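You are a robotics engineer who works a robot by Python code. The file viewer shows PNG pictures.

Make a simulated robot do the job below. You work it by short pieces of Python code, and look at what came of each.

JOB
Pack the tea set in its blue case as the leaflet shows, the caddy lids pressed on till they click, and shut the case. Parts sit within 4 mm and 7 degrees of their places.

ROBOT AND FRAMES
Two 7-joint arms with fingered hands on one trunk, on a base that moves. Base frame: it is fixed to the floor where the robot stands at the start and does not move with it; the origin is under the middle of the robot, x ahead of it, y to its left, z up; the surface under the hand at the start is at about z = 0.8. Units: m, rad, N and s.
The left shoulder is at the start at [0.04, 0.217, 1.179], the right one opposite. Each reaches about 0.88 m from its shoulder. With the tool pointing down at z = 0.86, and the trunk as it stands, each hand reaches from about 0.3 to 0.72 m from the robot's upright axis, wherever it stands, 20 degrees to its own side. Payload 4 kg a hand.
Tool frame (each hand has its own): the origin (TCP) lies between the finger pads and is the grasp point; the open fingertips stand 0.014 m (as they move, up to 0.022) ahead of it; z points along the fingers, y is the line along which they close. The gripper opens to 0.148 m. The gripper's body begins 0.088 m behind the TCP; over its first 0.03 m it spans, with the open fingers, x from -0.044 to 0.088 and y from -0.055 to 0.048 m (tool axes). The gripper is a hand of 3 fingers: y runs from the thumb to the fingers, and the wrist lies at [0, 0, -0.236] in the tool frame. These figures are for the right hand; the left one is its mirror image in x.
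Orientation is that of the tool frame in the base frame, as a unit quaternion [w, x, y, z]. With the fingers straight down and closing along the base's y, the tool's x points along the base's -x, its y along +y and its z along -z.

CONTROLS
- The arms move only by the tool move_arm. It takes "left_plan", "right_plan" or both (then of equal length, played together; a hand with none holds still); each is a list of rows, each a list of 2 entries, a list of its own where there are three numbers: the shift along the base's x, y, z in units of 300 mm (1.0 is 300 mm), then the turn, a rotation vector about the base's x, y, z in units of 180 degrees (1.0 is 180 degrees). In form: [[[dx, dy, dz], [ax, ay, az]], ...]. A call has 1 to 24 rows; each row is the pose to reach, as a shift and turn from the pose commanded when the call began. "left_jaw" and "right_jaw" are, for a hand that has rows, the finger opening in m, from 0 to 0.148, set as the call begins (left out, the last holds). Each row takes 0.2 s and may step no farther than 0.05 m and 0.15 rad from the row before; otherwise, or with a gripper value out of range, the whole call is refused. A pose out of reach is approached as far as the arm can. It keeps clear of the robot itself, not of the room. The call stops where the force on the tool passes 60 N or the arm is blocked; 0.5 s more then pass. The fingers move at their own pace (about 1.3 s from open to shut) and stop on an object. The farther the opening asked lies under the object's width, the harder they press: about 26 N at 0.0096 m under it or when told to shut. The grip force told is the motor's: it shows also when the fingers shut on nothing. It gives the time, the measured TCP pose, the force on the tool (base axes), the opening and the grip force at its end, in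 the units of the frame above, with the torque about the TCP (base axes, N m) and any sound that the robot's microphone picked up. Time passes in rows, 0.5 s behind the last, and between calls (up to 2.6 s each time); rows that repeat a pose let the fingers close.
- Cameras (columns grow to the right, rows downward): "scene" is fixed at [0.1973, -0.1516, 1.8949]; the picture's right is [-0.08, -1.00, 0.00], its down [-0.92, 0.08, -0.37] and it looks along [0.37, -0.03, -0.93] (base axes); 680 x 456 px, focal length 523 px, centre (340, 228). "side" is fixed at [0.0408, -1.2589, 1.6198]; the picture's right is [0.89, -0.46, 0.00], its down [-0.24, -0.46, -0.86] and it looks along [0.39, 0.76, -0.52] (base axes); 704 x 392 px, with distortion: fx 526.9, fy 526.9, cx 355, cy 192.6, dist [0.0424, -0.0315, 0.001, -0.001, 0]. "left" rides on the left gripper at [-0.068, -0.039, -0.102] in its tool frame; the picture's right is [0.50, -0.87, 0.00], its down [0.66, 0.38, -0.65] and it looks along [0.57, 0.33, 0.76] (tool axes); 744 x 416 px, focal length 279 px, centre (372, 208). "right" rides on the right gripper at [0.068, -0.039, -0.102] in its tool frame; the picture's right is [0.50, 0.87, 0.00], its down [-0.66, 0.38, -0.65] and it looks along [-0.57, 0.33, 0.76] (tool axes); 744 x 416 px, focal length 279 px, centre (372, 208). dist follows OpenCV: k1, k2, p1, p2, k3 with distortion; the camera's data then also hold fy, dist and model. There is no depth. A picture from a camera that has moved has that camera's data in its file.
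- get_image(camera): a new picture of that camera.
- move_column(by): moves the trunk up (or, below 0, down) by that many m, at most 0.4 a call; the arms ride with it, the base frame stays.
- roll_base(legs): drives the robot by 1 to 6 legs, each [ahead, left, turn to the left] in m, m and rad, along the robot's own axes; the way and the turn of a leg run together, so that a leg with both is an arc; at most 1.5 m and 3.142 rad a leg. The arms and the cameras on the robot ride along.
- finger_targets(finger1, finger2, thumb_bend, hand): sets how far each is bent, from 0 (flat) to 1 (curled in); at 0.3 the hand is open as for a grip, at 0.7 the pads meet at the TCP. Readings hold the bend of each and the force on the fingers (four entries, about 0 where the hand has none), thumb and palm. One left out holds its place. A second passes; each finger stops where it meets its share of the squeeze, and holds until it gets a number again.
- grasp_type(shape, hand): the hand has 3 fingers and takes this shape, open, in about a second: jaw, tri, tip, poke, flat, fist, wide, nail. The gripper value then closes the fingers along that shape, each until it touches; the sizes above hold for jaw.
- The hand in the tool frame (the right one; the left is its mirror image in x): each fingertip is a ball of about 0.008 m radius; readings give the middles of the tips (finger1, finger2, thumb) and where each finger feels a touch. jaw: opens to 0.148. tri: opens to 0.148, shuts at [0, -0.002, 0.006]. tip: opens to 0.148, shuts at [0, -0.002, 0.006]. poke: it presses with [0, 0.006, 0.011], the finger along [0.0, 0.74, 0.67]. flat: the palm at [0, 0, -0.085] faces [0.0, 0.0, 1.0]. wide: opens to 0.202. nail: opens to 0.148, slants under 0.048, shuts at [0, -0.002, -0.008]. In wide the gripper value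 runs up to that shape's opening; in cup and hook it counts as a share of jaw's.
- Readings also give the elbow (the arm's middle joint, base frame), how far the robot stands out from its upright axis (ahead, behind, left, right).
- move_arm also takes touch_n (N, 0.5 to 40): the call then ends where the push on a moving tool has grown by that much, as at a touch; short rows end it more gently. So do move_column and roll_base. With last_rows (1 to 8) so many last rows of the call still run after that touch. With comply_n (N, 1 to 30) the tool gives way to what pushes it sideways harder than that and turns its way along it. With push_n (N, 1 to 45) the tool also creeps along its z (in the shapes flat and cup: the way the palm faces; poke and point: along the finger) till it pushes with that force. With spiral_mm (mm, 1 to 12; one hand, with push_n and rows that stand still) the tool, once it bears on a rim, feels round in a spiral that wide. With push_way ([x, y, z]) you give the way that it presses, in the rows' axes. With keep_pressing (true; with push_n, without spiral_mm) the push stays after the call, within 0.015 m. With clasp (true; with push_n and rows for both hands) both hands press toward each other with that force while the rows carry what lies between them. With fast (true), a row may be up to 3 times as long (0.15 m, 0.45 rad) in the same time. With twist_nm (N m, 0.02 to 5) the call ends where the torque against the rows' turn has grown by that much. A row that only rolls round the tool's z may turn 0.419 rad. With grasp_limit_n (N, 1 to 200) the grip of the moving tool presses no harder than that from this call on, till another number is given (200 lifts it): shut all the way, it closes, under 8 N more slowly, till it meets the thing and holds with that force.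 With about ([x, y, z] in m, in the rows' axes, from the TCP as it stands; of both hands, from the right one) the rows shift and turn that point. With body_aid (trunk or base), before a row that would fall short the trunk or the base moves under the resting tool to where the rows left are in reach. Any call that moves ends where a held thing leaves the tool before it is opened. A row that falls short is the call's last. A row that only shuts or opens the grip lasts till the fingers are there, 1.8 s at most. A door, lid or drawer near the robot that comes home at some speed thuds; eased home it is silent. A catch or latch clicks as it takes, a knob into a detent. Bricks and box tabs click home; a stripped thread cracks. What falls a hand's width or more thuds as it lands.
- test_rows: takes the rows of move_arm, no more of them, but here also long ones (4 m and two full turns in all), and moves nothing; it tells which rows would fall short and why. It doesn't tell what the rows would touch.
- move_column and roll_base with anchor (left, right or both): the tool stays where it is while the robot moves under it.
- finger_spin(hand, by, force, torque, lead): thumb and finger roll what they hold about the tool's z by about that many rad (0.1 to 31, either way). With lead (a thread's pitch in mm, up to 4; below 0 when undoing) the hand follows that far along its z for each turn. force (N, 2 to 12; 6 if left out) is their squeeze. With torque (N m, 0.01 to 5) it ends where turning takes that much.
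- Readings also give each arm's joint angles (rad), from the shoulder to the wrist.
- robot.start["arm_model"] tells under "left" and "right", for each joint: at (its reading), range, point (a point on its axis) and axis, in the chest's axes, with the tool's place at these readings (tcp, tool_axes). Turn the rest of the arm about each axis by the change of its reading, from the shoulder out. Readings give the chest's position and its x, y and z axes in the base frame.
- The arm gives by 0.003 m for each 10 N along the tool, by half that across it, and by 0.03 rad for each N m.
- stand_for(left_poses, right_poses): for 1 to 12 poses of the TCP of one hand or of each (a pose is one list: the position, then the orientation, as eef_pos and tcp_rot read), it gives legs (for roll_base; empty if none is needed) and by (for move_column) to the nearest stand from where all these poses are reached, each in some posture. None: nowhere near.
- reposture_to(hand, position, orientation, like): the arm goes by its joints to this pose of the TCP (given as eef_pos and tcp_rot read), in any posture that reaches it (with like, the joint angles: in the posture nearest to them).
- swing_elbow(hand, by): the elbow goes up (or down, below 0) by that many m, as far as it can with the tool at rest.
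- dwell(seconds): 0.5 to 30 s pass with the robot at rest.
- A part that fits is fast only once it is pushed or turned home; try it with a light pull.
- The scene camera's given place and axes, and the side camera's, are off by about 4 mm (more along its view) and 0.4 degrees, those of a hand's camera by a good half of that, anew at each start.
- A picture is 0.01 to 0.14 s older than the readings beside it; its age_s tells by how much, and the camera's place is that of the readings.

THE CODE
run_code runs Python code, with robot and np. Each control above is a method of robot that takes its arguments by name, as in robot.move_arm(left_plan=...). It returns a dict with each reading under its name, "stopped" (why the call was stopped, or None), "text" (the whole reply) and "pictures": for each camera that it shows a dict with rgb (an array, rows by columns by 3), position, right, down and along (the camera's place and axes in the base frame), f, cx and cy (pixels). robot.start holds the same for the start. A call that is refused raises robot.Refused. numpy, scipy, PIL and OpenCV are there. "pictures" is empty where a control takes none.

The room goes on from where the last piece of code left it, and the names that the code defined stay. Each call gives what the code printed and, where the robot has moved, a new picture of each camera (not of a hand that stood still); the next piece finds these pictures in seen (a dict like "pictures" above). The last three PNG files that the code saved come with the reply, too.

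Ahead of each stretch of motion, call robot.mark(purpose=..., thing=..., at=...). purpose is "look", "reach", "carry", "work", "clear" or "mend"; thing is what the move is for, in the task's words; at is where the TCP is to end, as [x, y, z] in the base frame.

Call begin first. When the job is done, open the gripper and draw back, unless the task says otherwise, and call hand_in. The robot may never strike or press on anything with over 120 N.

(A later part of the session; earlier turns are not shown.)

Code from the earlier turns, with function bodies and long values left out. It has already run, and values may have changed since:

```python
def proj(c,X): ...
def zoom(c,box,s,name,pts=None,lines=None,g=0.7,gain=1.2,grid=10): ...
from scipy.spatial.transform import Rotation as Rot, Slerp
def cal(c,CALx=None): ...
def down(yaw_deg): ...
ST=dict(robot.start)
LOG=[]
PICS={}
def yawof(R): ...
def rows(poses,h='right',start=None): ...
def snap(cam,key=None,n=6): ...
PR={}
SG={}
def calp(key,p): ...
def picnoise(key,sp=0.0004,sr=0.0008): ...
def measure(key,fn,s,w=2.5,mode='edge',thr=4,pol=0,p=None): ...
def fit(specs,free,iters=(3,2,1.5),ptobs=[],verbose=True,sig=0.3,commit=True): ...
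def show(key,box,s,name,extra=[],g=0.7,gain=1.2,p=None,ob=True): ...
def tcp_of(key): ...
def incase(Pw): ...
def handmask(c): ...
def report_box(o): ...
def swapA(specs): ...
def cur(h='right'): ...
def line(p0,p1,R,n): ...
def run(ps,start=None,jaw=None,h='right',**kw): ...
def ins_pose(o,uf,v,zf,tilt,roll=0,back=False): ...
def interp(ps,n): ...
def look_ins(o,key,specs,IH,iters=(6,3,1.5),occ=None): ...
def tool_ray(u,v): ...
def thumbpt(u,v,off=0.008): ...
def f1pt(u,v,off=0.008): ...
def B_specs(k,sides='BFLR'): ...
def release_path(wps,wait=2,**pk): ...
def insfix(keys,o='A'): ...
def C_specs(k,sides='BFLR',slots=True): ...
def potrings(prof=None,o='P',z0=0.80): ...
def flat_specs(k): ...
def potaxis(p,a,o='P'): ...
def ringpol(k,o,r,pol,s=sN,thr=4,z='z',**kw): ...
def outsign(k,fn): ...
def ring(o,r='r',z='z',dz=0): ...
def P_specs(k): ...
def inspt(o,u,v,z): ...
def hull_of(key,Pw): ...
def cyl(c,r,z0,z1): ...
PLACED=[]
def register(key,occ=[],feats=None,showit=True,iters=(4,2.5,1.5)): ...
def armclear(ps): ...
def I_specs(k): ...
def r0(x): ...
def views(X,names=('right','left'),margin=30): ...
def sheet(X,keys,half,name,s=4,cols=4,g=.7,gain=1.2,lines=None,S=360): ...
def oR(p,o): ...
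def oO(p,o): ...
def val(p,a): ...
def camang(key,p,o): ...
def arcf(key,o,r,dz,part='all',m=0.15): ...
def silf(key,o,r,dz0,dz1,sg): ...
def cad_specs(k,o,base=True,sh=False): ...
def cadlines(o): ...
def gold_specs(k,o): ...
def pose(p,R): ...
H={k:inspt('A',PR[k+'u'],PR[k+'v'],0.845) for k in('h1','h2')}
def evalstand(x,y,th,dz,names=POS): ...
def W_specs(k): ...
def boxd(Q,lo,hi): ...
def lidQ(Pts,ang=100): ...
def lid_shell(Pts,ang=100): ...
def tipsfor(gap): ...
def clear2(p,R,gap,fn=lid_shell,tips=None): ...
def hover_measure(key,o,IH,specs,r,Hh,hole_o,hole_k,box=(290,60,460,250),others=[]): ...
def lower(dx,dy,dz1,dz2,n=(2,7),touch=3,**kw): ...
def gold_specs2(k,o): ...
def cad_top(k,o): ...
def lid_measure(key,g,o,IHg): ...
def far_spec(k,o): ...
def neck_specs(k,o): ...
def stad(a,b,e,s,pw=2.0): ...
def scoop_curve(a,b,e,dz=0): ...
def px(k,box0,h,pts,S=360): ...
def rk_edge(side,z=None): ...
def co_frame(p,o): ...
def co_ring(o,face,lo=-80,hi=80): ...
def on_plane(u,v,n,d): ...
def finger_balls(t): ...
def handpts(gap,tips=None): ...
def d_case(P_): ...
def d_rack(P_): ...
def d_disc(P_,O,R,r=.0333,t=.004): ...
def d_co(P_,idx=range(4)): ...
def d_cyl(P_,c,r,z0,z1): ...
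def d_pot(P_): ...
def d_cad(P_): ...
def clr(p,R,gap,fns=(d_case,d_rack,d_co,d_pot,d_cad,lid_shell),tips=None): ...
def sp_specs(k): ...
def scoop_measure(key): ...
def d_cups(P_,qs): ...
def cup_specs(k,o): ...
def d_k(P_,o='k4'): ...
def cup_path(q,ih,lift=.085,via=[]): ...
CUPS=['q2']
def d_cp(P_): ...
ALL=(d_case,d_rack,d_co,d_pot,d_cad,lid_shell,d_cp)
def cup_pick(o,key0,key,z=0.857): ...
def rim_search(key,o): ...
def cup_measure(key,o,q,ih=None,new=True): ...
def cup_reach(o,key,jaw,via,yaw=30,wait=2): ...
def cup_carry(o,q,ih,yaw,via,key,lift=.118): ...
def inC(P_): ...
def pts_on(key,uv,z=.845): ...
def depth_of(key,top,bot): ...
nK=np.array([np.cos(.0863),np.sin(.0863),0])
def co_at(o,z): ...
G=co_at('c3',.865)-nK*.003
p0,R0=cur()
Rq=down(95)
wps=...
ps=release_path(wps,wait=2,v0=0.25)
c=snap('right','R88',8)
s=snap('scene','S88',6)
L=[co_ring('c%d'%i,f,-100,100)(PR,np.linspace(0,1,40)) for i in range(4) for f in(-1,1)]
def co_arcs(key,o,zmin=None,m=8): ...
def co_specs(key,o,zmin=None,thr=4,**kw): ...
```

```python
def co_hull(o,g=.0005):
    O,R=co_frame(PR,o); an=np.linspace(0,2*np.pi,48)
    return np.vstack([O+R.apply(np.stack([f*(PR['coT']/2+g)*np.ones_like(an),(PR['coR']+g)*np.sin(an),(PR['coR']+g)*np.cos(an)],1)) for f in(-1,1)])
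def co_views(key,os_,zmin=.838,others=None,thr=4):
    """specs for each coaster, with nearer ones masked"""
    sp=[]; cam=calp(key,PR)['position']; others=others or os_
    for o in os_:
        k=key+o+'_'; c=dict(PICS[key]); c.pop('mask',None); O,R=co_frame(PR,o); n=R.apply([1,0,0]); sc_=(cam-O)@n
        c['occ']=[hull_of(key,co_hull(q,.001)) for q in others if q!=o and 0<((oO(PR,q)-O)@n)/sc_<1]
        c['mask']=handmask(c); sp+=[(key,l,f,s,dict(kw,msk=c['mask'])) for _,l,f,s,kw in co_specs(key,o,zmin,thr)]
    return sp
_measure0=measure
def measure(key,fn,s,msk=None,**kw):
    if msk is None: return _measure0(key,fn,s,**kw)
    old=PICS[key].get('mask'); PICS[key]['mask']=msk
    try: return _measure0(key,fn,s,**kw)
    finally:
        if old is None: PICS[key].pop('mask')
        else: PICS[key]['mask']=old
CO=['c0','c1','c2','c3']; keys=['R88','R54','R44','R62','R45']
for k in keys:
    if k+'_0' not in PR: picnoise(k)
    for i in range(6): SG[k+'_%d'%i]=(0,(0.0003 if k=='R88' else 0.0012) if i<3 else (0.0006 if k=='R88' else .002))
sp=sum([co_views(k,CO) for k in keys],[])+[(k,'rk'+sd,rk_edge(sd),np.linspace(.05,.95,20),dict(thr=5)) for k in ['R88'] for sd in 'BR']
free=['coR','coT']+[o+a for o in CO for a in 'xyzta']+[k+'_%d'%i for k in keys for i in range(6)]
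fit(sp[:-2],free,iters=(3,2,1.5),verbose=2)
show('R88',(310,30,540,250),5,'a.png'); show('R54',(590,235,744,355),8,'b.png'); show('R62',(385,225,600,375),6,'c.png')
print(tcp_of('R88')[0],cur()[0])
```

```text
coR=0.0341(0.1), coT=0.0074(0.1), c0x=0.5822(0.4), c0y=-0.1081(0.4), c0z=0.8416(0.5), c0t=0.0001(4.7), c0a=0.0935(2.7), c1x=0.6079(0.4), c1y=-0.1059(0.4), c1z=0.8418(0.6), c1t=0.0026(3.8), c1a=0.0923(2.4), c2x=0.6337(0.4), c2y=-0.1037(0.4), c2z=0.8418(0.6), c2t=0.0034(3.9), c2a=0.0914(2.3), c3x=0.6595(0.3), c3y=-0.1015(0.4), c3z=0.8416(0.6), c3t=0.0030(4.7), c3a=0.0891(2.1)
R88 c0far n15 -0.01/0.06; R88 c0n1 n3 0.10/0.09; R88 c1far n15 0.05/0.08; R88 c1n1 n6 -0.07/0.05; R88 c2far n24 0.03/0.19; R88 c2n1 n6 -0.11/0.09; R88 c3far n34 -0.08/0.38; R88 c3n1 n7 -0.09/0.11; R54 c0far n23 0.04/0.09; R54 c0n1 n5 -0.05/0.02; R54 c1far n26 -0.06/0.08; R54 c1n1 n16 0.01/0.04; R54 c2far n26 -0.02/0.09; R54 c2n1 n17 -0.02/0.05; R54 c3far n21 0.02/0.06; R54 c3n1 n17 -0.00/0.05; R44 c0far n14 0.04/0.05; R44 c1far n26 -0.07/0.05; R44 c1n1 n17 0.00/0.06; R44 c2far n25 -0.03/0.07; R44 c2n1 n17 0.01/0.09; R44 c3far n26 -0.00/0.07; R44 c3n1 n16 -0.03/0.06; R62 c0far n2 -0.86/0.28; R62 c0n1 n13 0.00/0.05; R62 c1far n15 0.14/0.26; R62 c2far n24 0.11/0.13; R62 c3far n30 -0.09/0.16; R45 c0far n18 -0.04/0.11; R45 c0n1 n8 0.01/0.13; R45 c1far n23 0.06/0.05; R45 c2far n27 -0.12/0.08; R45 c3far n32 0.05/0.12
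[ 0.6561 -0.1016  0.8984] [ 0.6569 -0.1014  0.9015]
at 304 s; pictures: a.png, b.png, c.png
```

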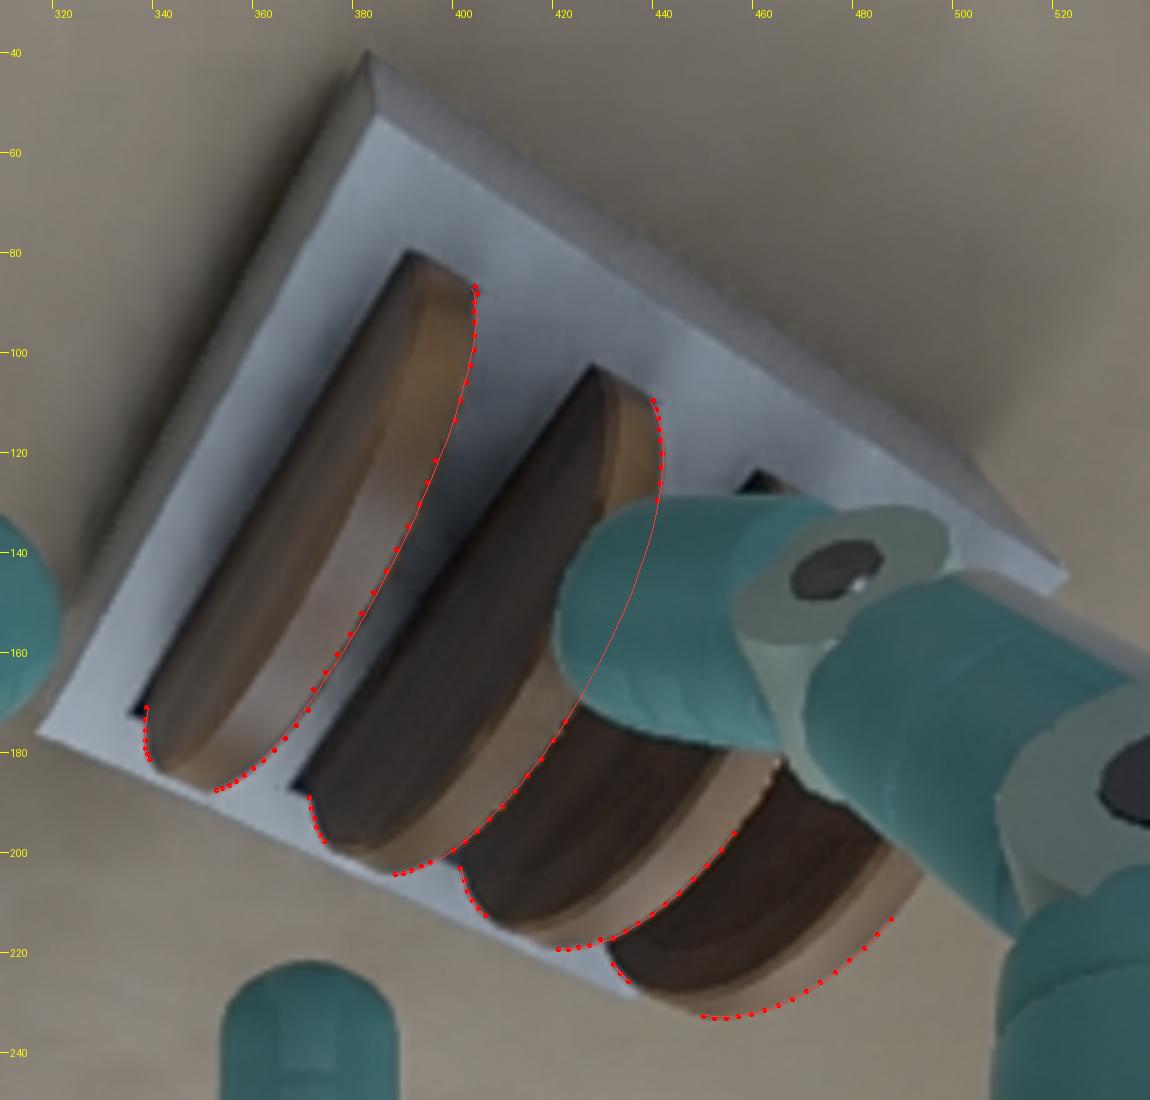

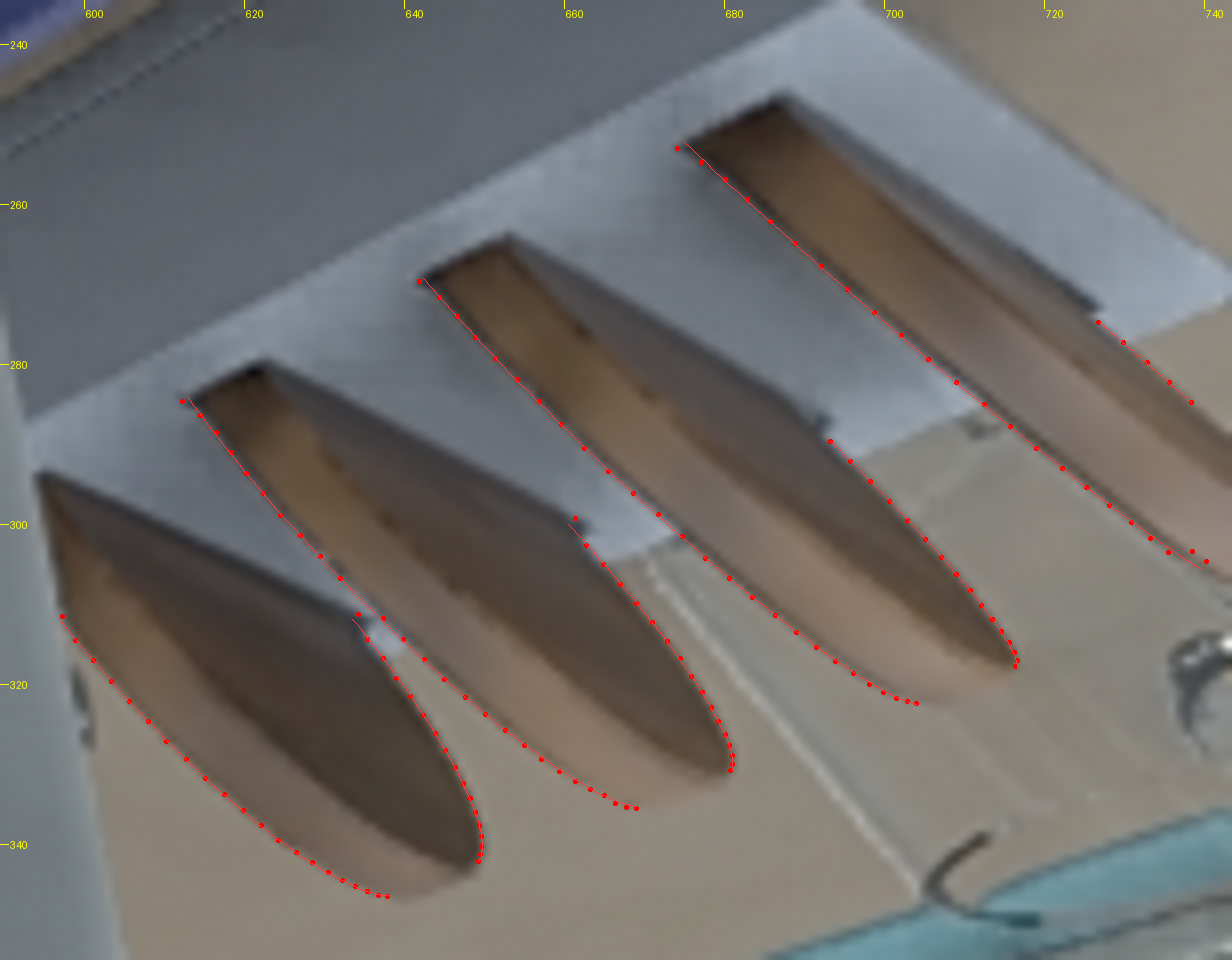

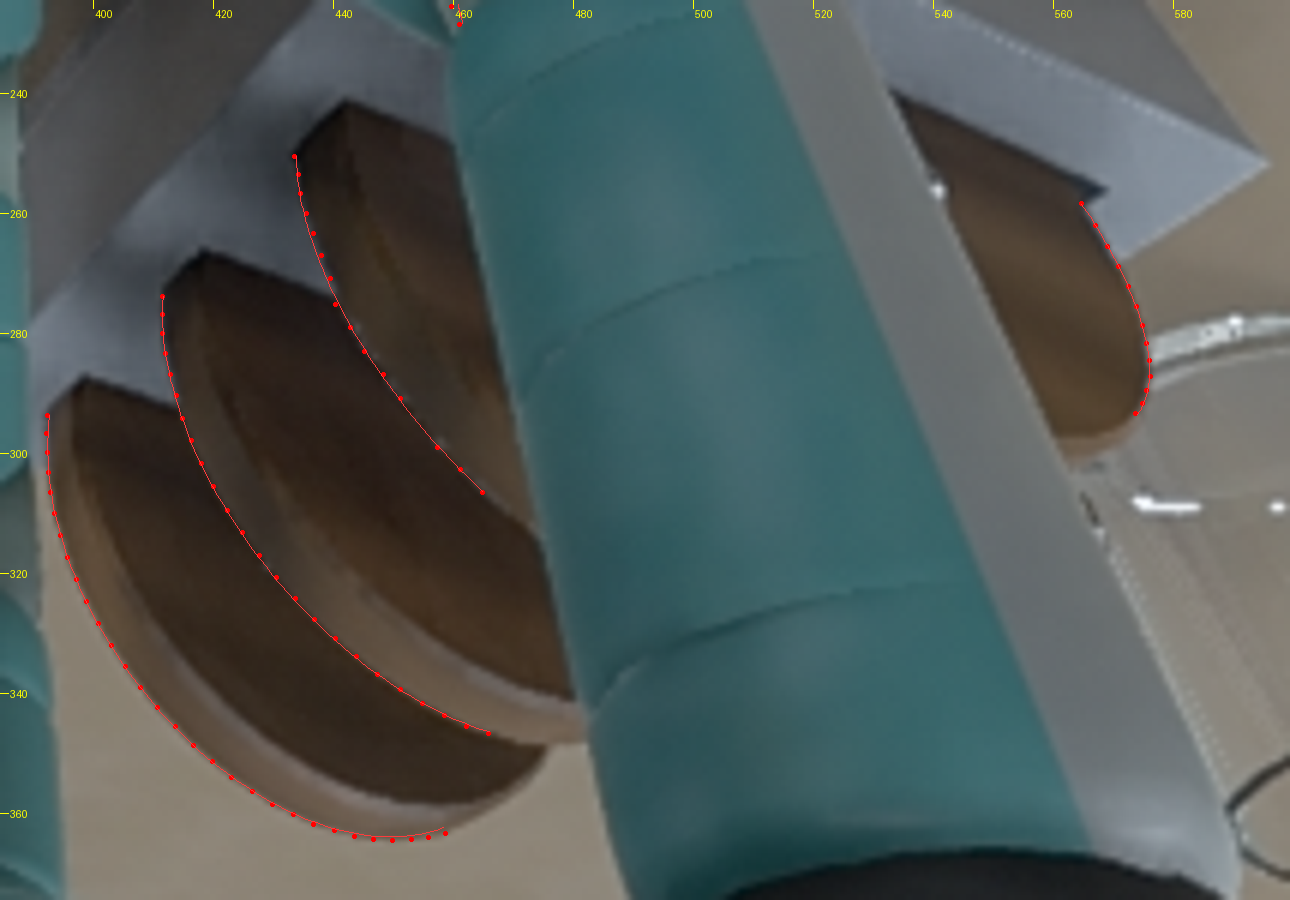

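```python
def tcpc(key):
    pt,Rt=tcp_of(key); return pt+np.array([PR.get(key+'_%d'%i,0) for i in range(3)]),Rt
print([round(PR['R88_%d'%i],4) for i in range(6)], yawof(tcp_of('R88')[1]))
def co_down(o,key,gap=0.022,off=.003,zt=.865):
    O,R=co_frame(PR,o); n=R.apply([1,0,0]); T=co_at(o,zt)-n*off; T[2]=zt+.006
    pt,Rt=tcp_of(key); d=T-pt; p0,R0=cur(); print('d',d)
    dR=Rot.from_euler('z',np.radians(90)+PR[o+'a']-np.radians(yawof(Rt)))
    K=[(p0,R0),(p0+[d[0],d[1],-.006],dR*R0),(p0+d,dR*R0)]
    return run(interp(K,[2,5]),jaw=gap,touch_n=3)
r=co_down('c3','R88')
c=snap('right','R89',8); picnoise('R89'); PICS['R89']['mask']=handmask(c)
L=[co_ring('c%d'%i,f,-100,100)(PR,np.linspace(0,1,40)) for i in range(4) for f in(-1,1)]
zoom(c,(270,40,570,320),4,'a.png',grid=20,lines=[proj(calp('R89',PR),l) for l in L])
zoom(c,(270,40,570,320),4,'c.png',grid=20); s=snap('side','D89',6); zoom(s,(315,140,405,220),12,'b.png'); print(tcp_of('R89')[0])
```

```text
[np.float64(-0.0001), np.float64(0.0003), np.float64(-0.0001), np.float64(-0.0002), np.float64(-0.0), np.float64(-0.0)] 95.18306095433488
d [ 0.0005 -0.0002 -0.0274]
t 306.1 stopped: stopped in row 7 (right hand): the force on the tool changed by as much as was asked; the commanded pose now lies on the row's line, as far along as the tool got | pos [ 0.6583 -0.1003  0.8875] yaw 95.1 z [ 0.004  0.004 -1.   ] F [1.1, -0.4, 6.9] M [0.08, 0.04, -0.04] gap 0.0227 grip 0.0 ff [0.0, 6.0, 0.0, 0.0, 0.1, 0.1]
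   q [ 1.43  0.84 -1.53  1.37 -2.21  1.79  0.39] tips [[0.017, 0.0103, 0.0054], [-0.0159, 0.0086, 0.005], [0.0, -0.0194, 0.0056]]
   >> right_touch: [-, [-0.0155, 0.0069, 0.0146], -] | right joints allow a turn about the tool's z of: [2.967, -3.491] | stopped in row 7 (right hand): the force on the tool changed by as much as was asked; the commanded pose now lies on the row's line, as far along as the tool got
[ 0.6585 -0.1012  0.8869]
at 306 s; pictures: scene, right, side, a.png, c.png, b.png
```

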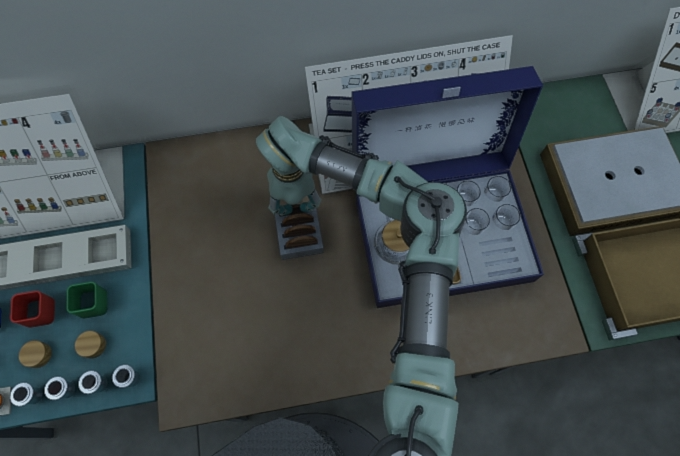

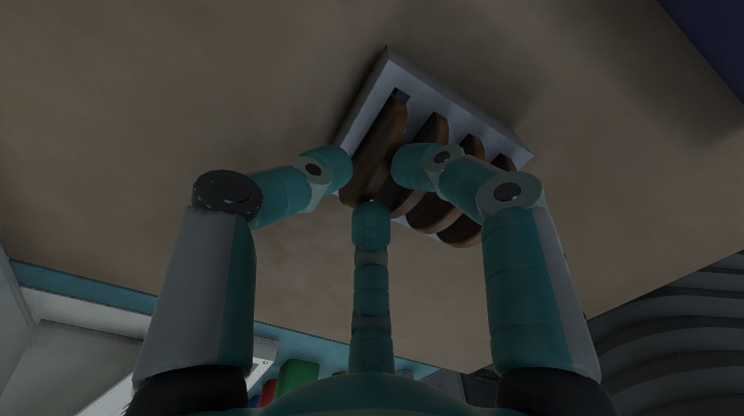

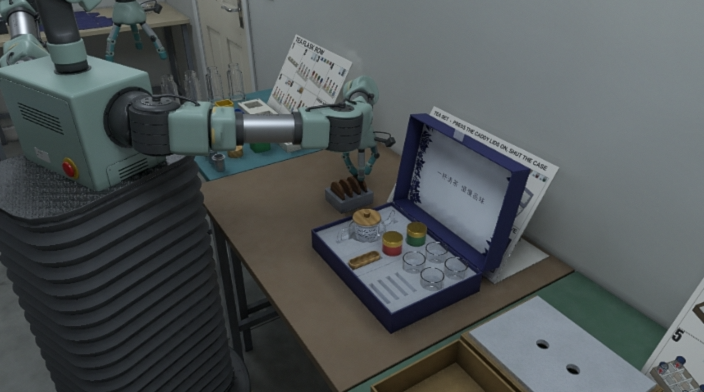

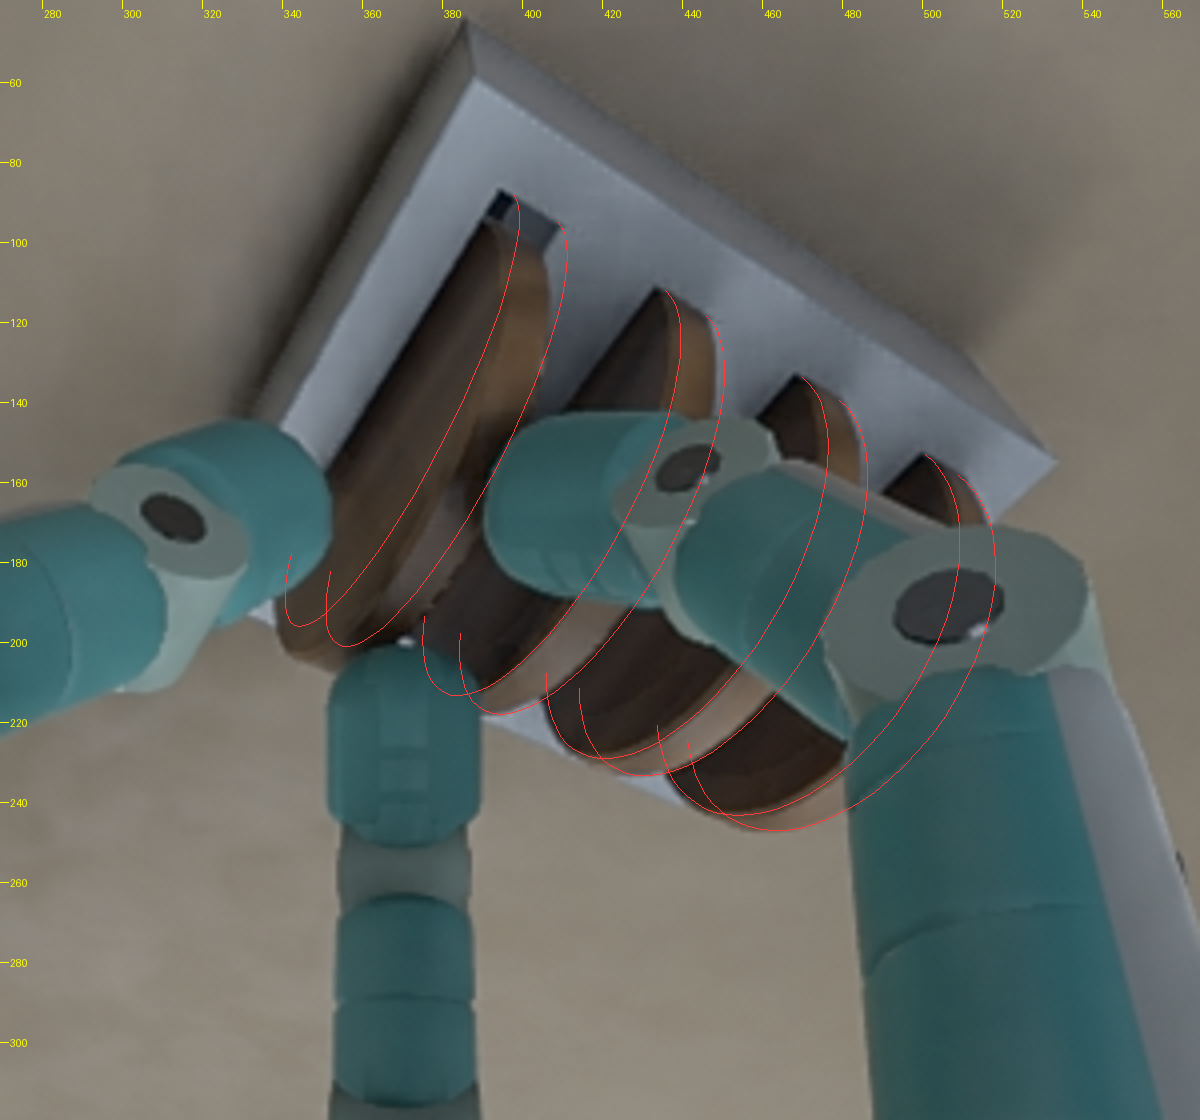

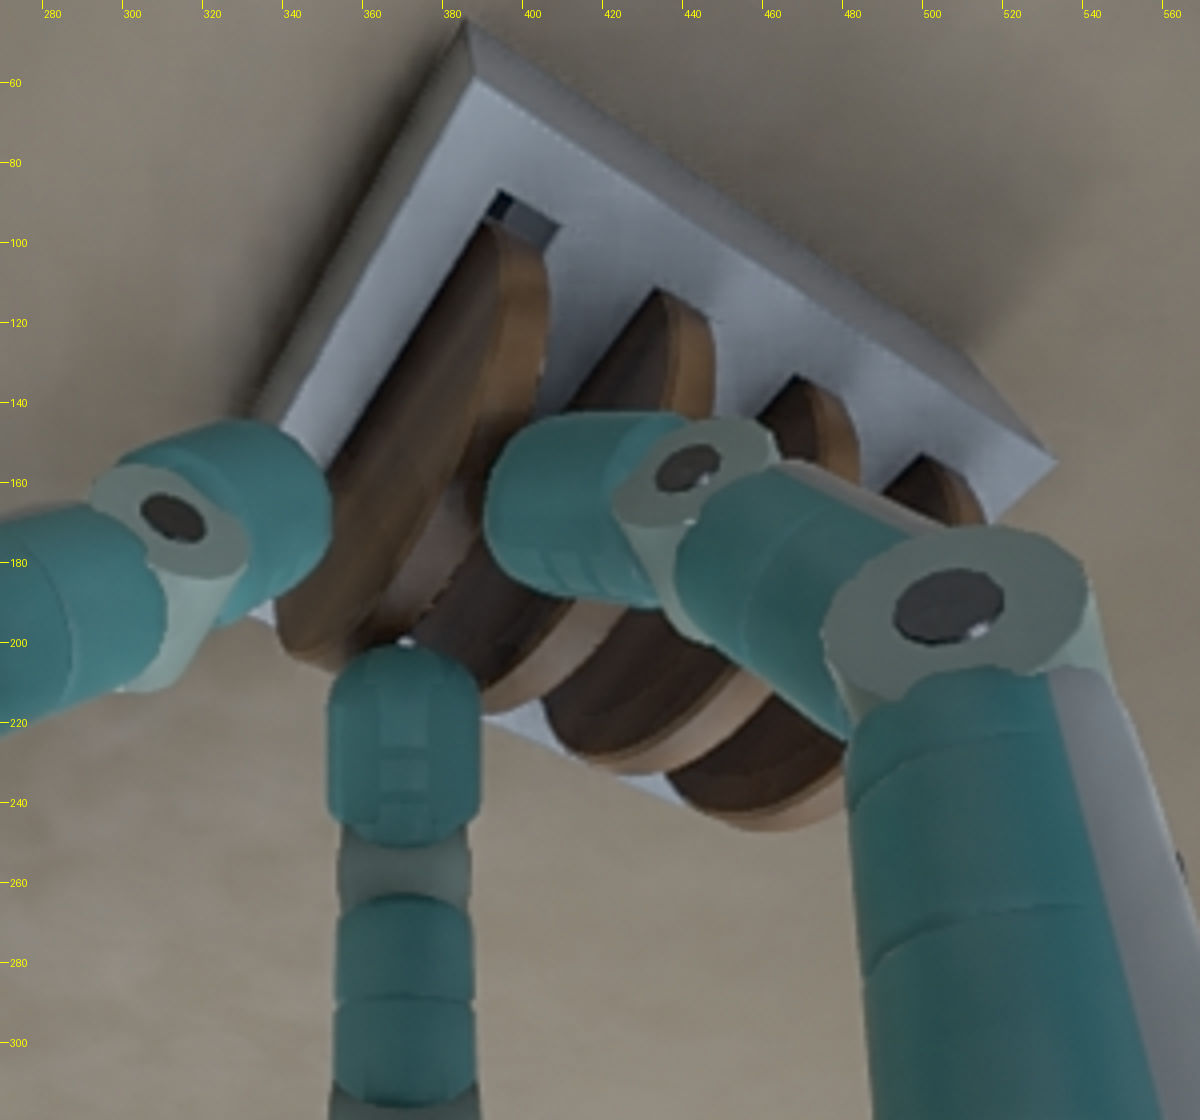

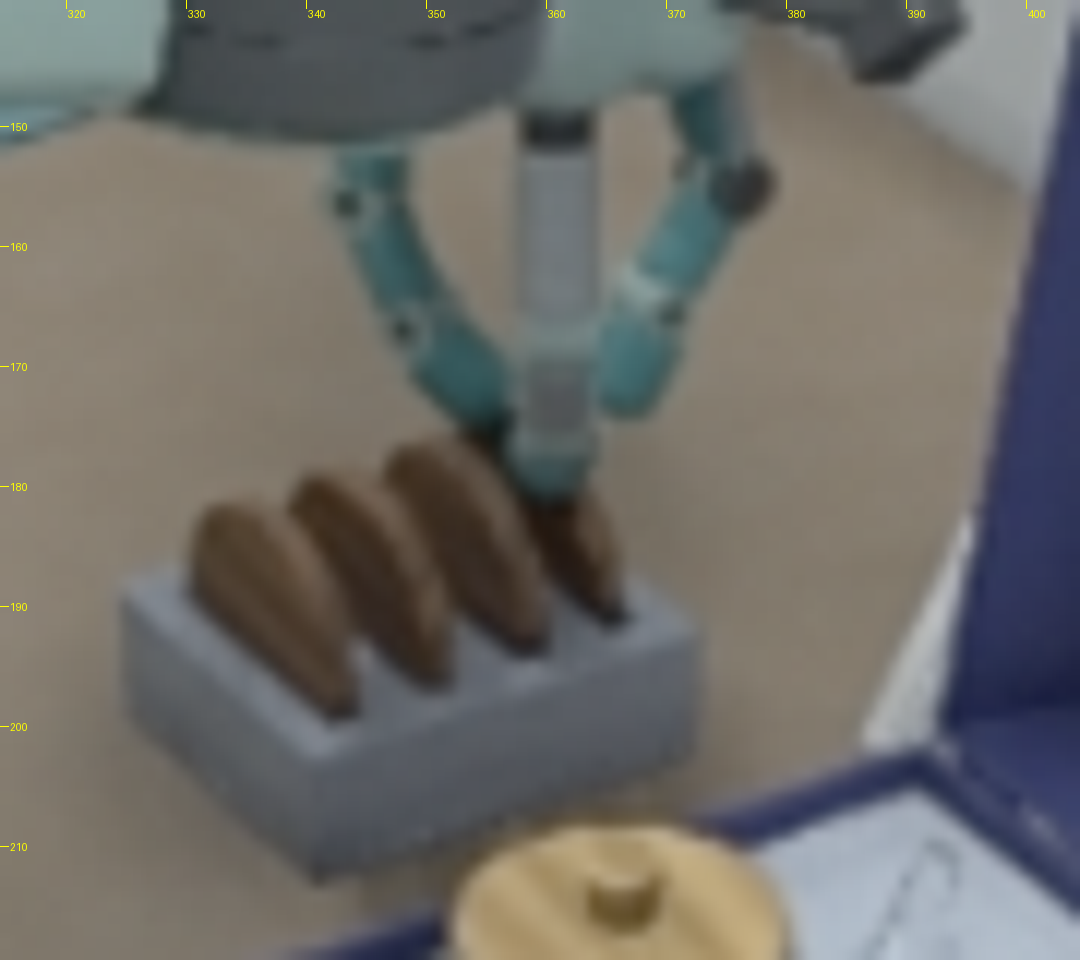

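```python
old={k:PR[k] for k in PR if k[:2]=='c3'}
# register the picture on the three coasters that did not move
for i in range(6): SG['R89_%d'%i]=(0,0.0008 if i<3 else .001)
sp=co_views('R89',['c0','c1','c2'],others=CO)
fit(sp,['R89_%d'%i for i in range(6)],iters=(2.5,1.5),verbose=3)
PR['c3y']+=.004
for k,s_ in(('c3z',.0005),('c3a',.02),('c3t',.08)): SG[k]=(old[k],s_)
fit(co_views('R89',['c3'],others=CO,thr=2.5),['c3'+a for a in 'xyzta'],iters=(4,3,2,1.5),verbose=2)
L=[co_ring('c3',f,-100,100)(PR,np.linspace(0,1,40)) for f in(-1,1)]
show('R89',(320,70,450,230),8,'a.png',extra=L,g=.55,gain=1.5); zoom(PICS['R89'],(320,70,450,230),8,'b.png',g=.55,gain=1.5)
print(old); pt,Rt=tcp_of('R89'); print(pt+Rt.apply(ST['right_fingertips']), Rt.apply([0,0,1]))
print(LOG[-1])
```

```text
R89_0=0.0012(0.2), R89_1=-0.0000(0.2), R89_2=0.0010(0.3), R89_3=0.0001(1.0), R89_4=-0.0000(0.9), R89_5=0.0000(0.9)
R89 c0far n13 0.17/0.14; R89 c0n1 n3 0.14/0.04; R89 c1far n21 -0.06/0.06; R89 c1n1 n5 -0.05/0.01; R89 c2far n23 -0.05/0.25
c3x=0.6581(0.4), c3y=-0.0975(0.4), c3z=0.8417(0.4), c3t=-0.0703(10.2), c3a=0.0942(3.9)
R89 c3far n19 0.02/0.21; R89 c3n1 n6 -0.03/0.04
{'c3x': np.float64(0.6594983030664072), 'c3y': np.float64(-0.10151489231231763), 'c3z': np.float64(0.8416185349216199), 'c3a': np.float64(0.08909238205863539), 'c3t': np.float64(0.002988386773771385)}
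[[ 0.6498 -0.119   0.8814]
 [ 0.6486 -0.0861  0.8819]
 [ 0.6779 -0.0994  0.8814]] [ 0.0046  0.0031 -1.    ]
{'stopped': "stopped in row 7 (right hand): the force on the tool changed by as much as was asked; the commanded pose now lies on the row's line, as far along as the tool got", 'text': "time_s: 306.1\nleft_eef_pos: [0.184, 0.4217, 1.1547]\nleft_tcp_rot: [-0.001, -0.414, 0.91, -0.001]\nleft_wrist_force: [-0.7, -0.5, -0.1]\nleft_moment: [0.0, 0.0, 0.0]\nleft_finger_gap: 0.1479\nleft_grasp_force: 0.0\nleft_shape: jaw\nleft_bend: [0.3, 0.3, 0.3]\nleft_finger forces: [0.0, 0.1, 0.1, 0.1, 0.0, 0.0]\nleft_fingertips: [[-0.071, 0.0415, 0.0059], [0.0711, 0.0407, 0.0062], [-0.0004, -0.0822, 0.006]]\nleft_joint angles: [2.264, 1.051, -1.803, 1.911, -1.946, 2.272, -1.171]\nleft_elbow: [-0.0794, 0.4902, 1.3127]\nright_eef_pos: [0.6583, -0.1003, 0.8875]\nright_tcp_rot: [-0.003, 0.738, -0.675, 0.0]\nright_wrist_force: [1.1, -0.4, 6.9]\nright_moment: [0.08, 0.04, -0.04]\nright_finger_gap: 0.0227\nright_grasp_force: 0.0\nright_shape: wide\nright_bend: [0.64, 0.65, 0.64]\nright_finger forces: [0.0, 6.0, 0.0, 0.0, 0.1, 0.1]\nright_fingertips: [[0.017, 0.0103, 0.0054], [-0.0159, 0.0086, 0.005], [0.0, -0.0194, 0.0056]]\nright_touch: [-, [-0.0155, 0.0069, 0.0146], -]\nright_joint angles: [1.429, 0.841, -1.529, 1.367, -2.21, 1.789, 0.386]\nright_elbow: [0.4864, -0.3249, 1.1506]\nright joints allow a turn about the tool's z of: [2.967, -3.491]\ntrunk travel left (down, up): [-0.357, 0.149]\nrobot x, y, heading: [-0.0077, -0.0646, 0.508]\nstands out: [0.624, 0.276, 0.592, 0.535]\nchest position: [-0.0024, -0.0592, 1.1862]\nchest axes: [[0.8755, 0.4831, -0.0037], [-0.4831, 0.8755, -0.0003], [0.0031, 0.0021, 1.0]]\nstopped in row 7 (right hand): the force on the tool changed by as much as was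 asked; the commanded pose now lies on the row's line, as far along as the tool got", 'time_s': 306.1, 'left_eef_pos': [0.184, 0.4217, 1.1547], 'left_tcp_rot': [-0.001, -0.414, 0.91, -0.001], 'left_wrist_force': [-0.7, -0.5, -0.1], 'left_moment': [0.0, 0.0, 0.0], 'left_finger_gap': 0.1479, 'left_grasp_force': 0.0, 'left_shape': 'jaw', 'left_bend': [0.3, 0.3, 0.3], 'left_finger forces': [0.0, 0.1, 0.1, 0.1, 0.0, 0.0], 'left_fingertips': [[-0.071, 0.0415, 0.0059], [0.0711, 0.0407, 0.0062], [-0.0004, -0.0822, 0.006]], 'left_joint angles': [2.264, 1.051, -1.803, 1.911, -1.946, 2.272, -1.171], 'left_elbow': [-0.0794, 0.4902, 1.3127], 'right_eef_pos': [0.6583, -0.1003, 0.8875], 'right_tcp_rot': [-0.003, 0.738, -0.675, 0.0], 'right_wrist_force': [1.1, -0.4, 6.9], 'right_moment': [0.08, 0.04, -0.04], 'right_finger_gap': 0.0227, 'right_grasp_force': 0.0, 'right_shape': 'wide', 'right_bend': [0.64, 0.65, 0.64], 'right_finger forces': [0.0, 6.0, 0.0, 0.0, 0.1, 0.1], 'right_fingertips': [[0.017, 0.0103, 0.0054], [-0.0159, 0.0086, 0.005], [0.0, -0.0194, 0.0056]], 'right_touch': [None, [-0.0155, 0.0069, 0.0146], None], 'right_joint angles': [1.429, 0.841, -1.529, 1.367, -2.21, 1.789, 0.386], 'right_elbow': [0.4864, -0.3249, 1.1506], "right joints allow a turn about the tool's z of": [2.967, -3.491], 'trunk travel left (down, up)': [-0.357, 0.149], 'robot x, y, heading': [-0.0077, -0.0646, 0.508], 'stands out': [0.624, 0.276, 0.592, 0.535], 'chest position': [-0.0024, -0.0592, 1.1862], 'chest axes': [[0.8755, 0.4831, -0.0037], [-0.4831, 0.8755, -0.0003], [0.0031, 0.0021, 1.0]], 'stopped in row 7 (right hand)': "the force on the tool changed by as much as was asked; the commanded pose now lies on the row's line, as far along as the tool got"}
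at 306 s; pictures: a.png, b.png
```

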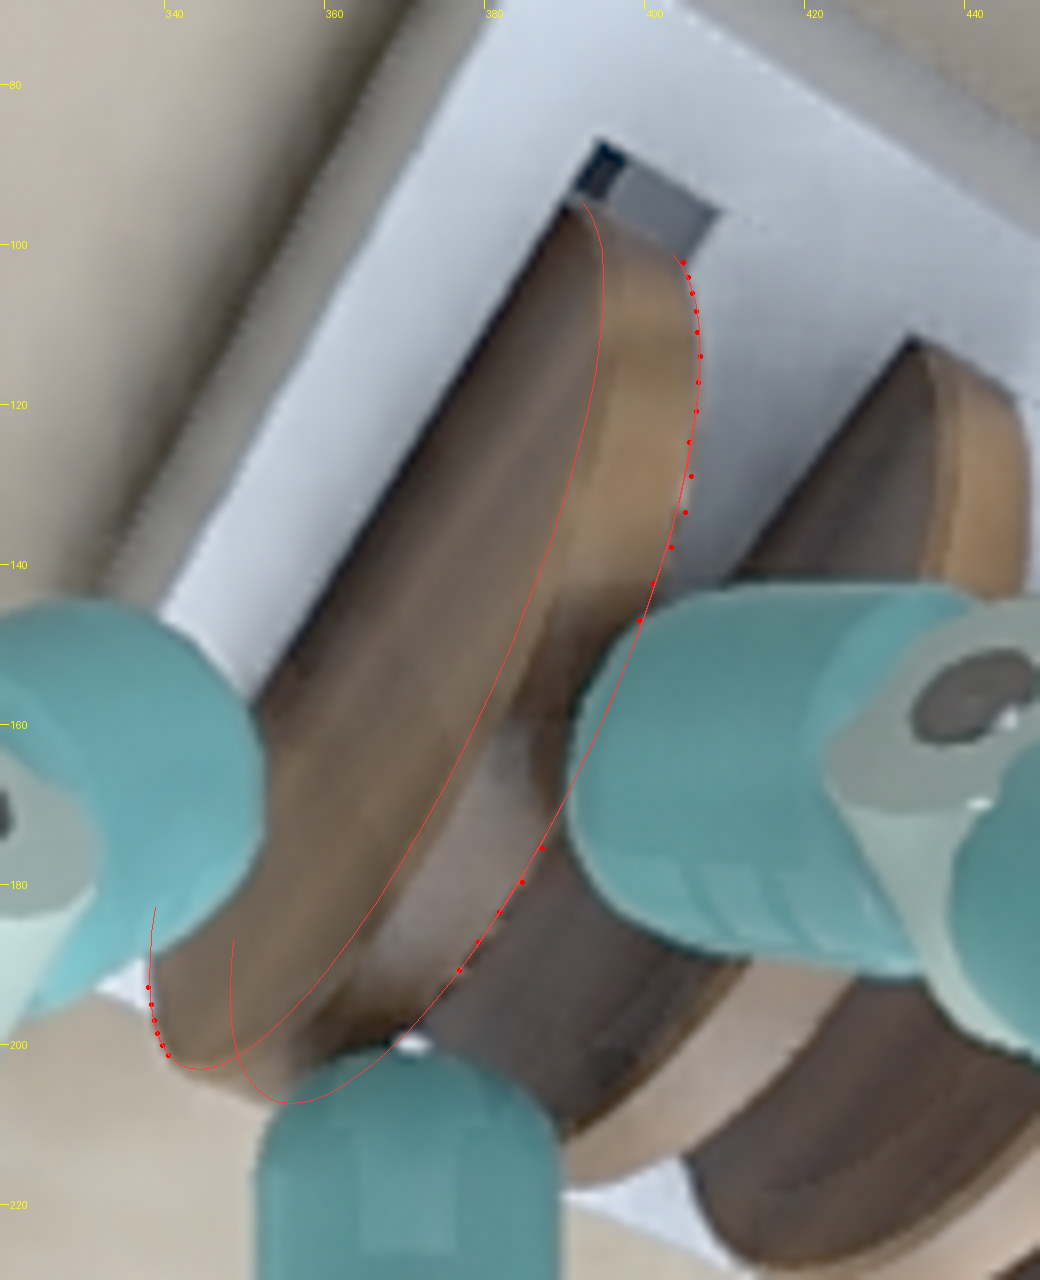

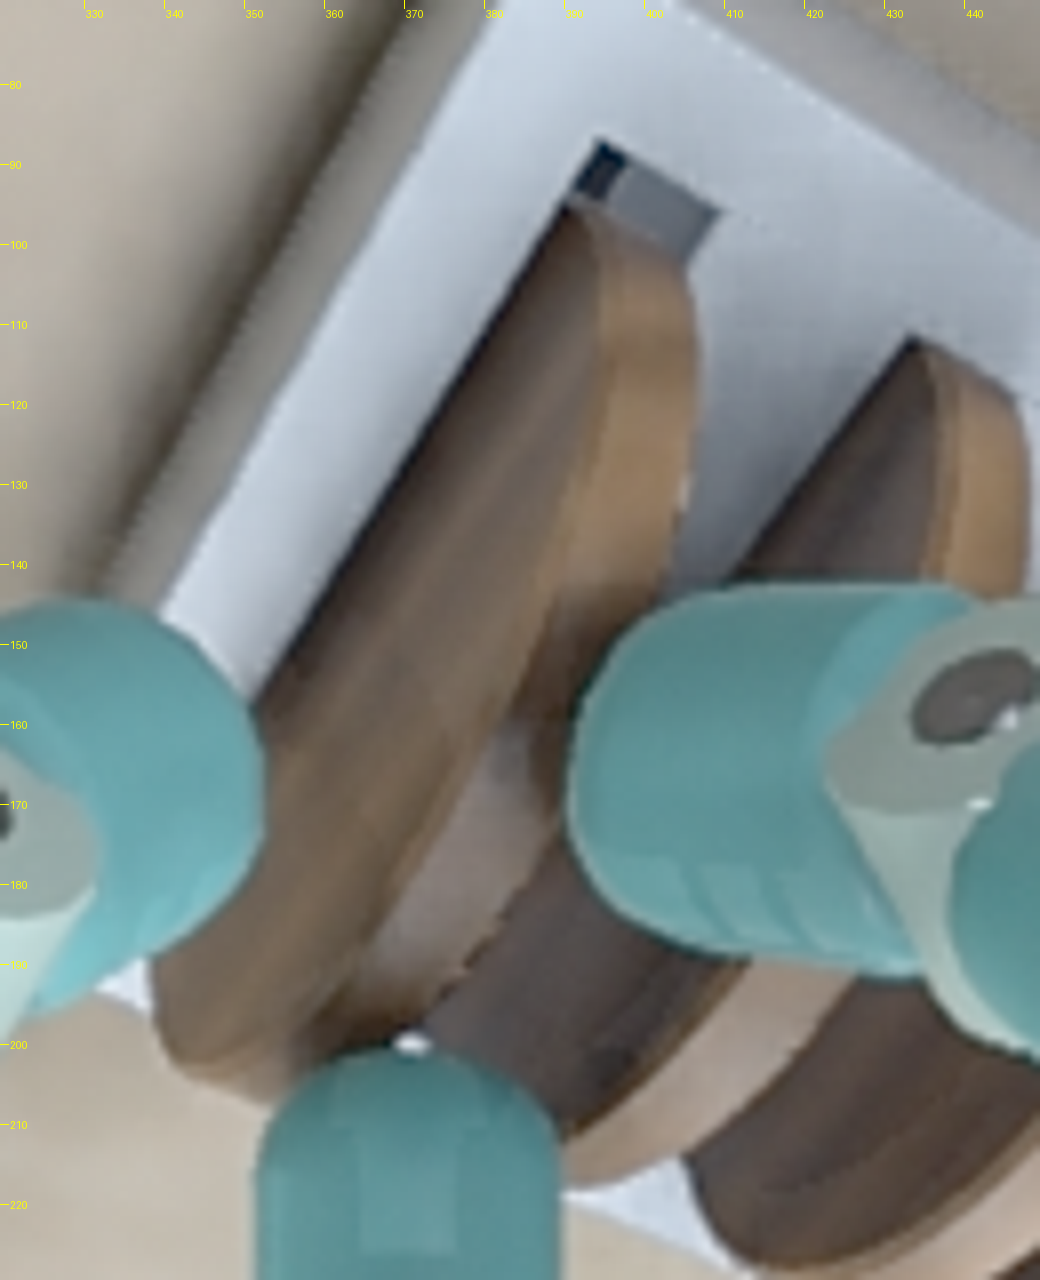

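```python
robot.mark(purpose='mend',thing='coaster',at=[0.656,-0.099,0.891])
p0,R0=cur(); r=run([(p0+[0,0,.003],R0),(p0+[-.0008,0.0008,.005],R0),(p0+[-.0018,0.002,.005],R0)])
def co_look(key,o,others,free='xyzta',zs=None,box=(300,60,520,260),reg=True):
    c=snap('right',key,8); picnoise(key,0.0008,0.001); PICS[key]['mask']=handmask(c)
    if reg and others: fit(co_views(key,others,others=others+[o]),[key+'_%d'%i for i in range(6)],iters=(3,2,1.5),verbose=3)
    SG[o+'z']=(0.8417,.0005); SG[o+'a']=(.091,.02); SG[o+'t']=(0,.05)
    fit(co_views(key,[o],others=others+[o],thr=2.5),[o+a for a in free],iters=(4,3,2,1.5),verbose=2)
    show(key,box,5,'a.png',extra=[co_ring(o,f,-100,100)(PR,np.linspace(0,1,40)) for f in(-1,1)],g=.55,gain=1.5)
    cc=calp(key,PR); c0=cal(PICS[key]); pt,Rt=tcp_of(key); pt=pt+cc['position']-c0['position']
    O,R=co_frame(PR,o); W=pt+Rt.apply(ST['right_fingertips']); print('tcp',pt,'raw',tcp_of(key)[0],'tips in coaster frame',(R.inv().apply(W-O)*1000).round(1).tolist()); return pt,Rt
PR['c3t']=-.03
pt,Rt=co_look('R90','c3',['c0','c1','c2'])
```

```text
t 307.0 stopped: None | pos [ 0.6568 -0.1003  0.8895] yaw 95.0 z [ 0.  0. -1.] F [0.5, 0.9, -1.2] M [-0.04, 0.01, 0.04] gap 0.0229 grip 0.1 ff [0.0, 0.0, 0.1, 0.0, 0.0, 0.0]
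   q [ 1.44  0.84 -1.53  1.38 -2.21  1.8   0.39] tips [[0.017, 0.0103, 0.0054], [-0.0172, 0.0104, 0.0064], [0.0, -0.0194, 0.0056]]
   >> right joints allow a turn about the tool's z of: [2.967, -3.491]
R90_0=0.0012(0.2), R90_1=-0.0006(0.2), R90_2=0.0007(0.3), R90_3=0.0002(1.0), R90_4=0.0001(0.9), R90_5=-0.0000(0.9)
R90 c0far n14 0.21/0.16; R90 c0n1 n4 0.14/0.07; R90 c1far n20 -0.06/0.11; R90 c1n1 n6 -0.10/0.02; R90 c2far n20 -0.03/0.21
c3x=0.6578(0.8), c3y=-0.0974(0.5), c3z=0.8416(0.5), c3t=-0.0408(24.6), c3a=0.0798(12.0)
R90 c3far n15 0.02/0.24
tcp [ 0.6551 -0.1007  0.8881] raw [ 0.6561 -0.1     0.889 ] tips in coaster frame [[-11.4, -20.2, 41.6], [-11.8, 14.0, 40.5], [18.1, -2.9, 40.2]]
at 307 s; pictures: scene, side, a.png
```

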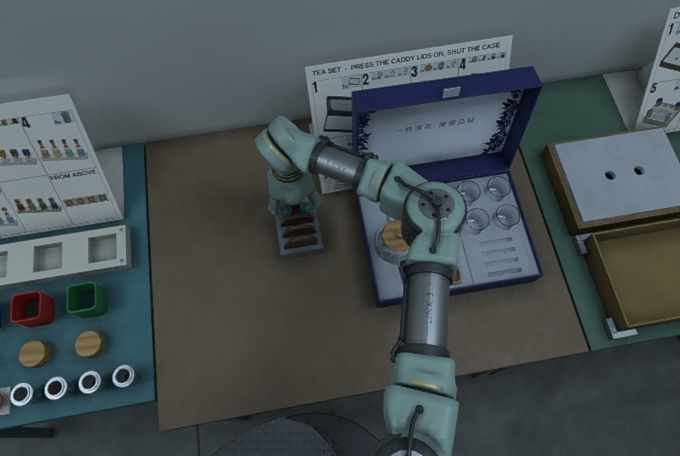

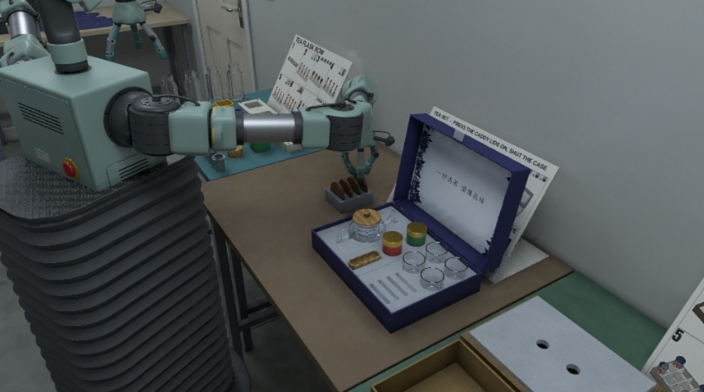

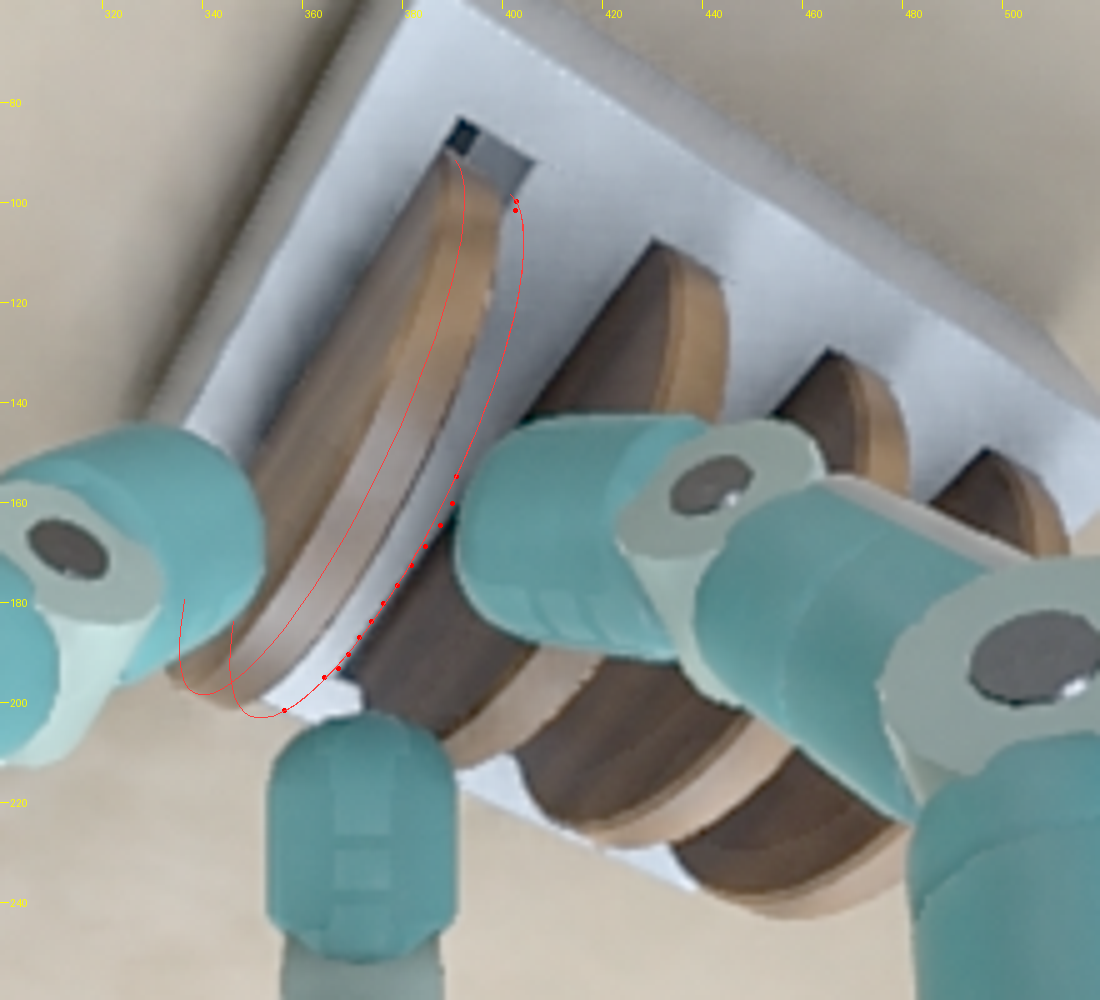

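```python
PR['c3t']=.04; PR['c3x']=.6603; PR['c3a']=.091
pt,Rt=co_look('R91','c3',['c0','c1','c2'])
O,R=co_frame(PR,'c2'); print((R.inv().apply(pt+Rt.apply(ST['right_fingertips'])-O)*1000).round(1))
```

```text
R91_0=0.0012(0.2), R91_1=-0.0006(0.2), R91_2=0.0007(0.3), R91_3=0.0002(1.0), R91_4=0.0001(0.9), R91_5=-0.0001(0.9)
R91 c0far n14 0.21/0.16; R91 c0n1 n4 0.15/0.07; R91 c1far n20 -0.06/0.11; R91 c1n1 n6 -0.10/0.02; R91 c2far n20 -0.03/0.21
c3x=0.6606(0.4), c3y=-0.0973(0.5), c3z=0.8417(0.5), c3t=-0.0243(11.2), c3a=0.0802(8.8)
R91 c3far n32 -0.01/0.07
tcp [ 0.6551 -0.1007  0.8881] raw [ 0.6561 -0.1     0.889 ] tips in coaster frame [[-14.9, -20.1, 41.4], [-15.3, 14.1, 40.4], [14.6, -2.8, 40.5]]
[[ 11.1 -16.   41. ]
 [ 11.1  18.2  40. ]
 [ 40.8   0.9  40.9]]
at 307 s; pictures: a.png
```

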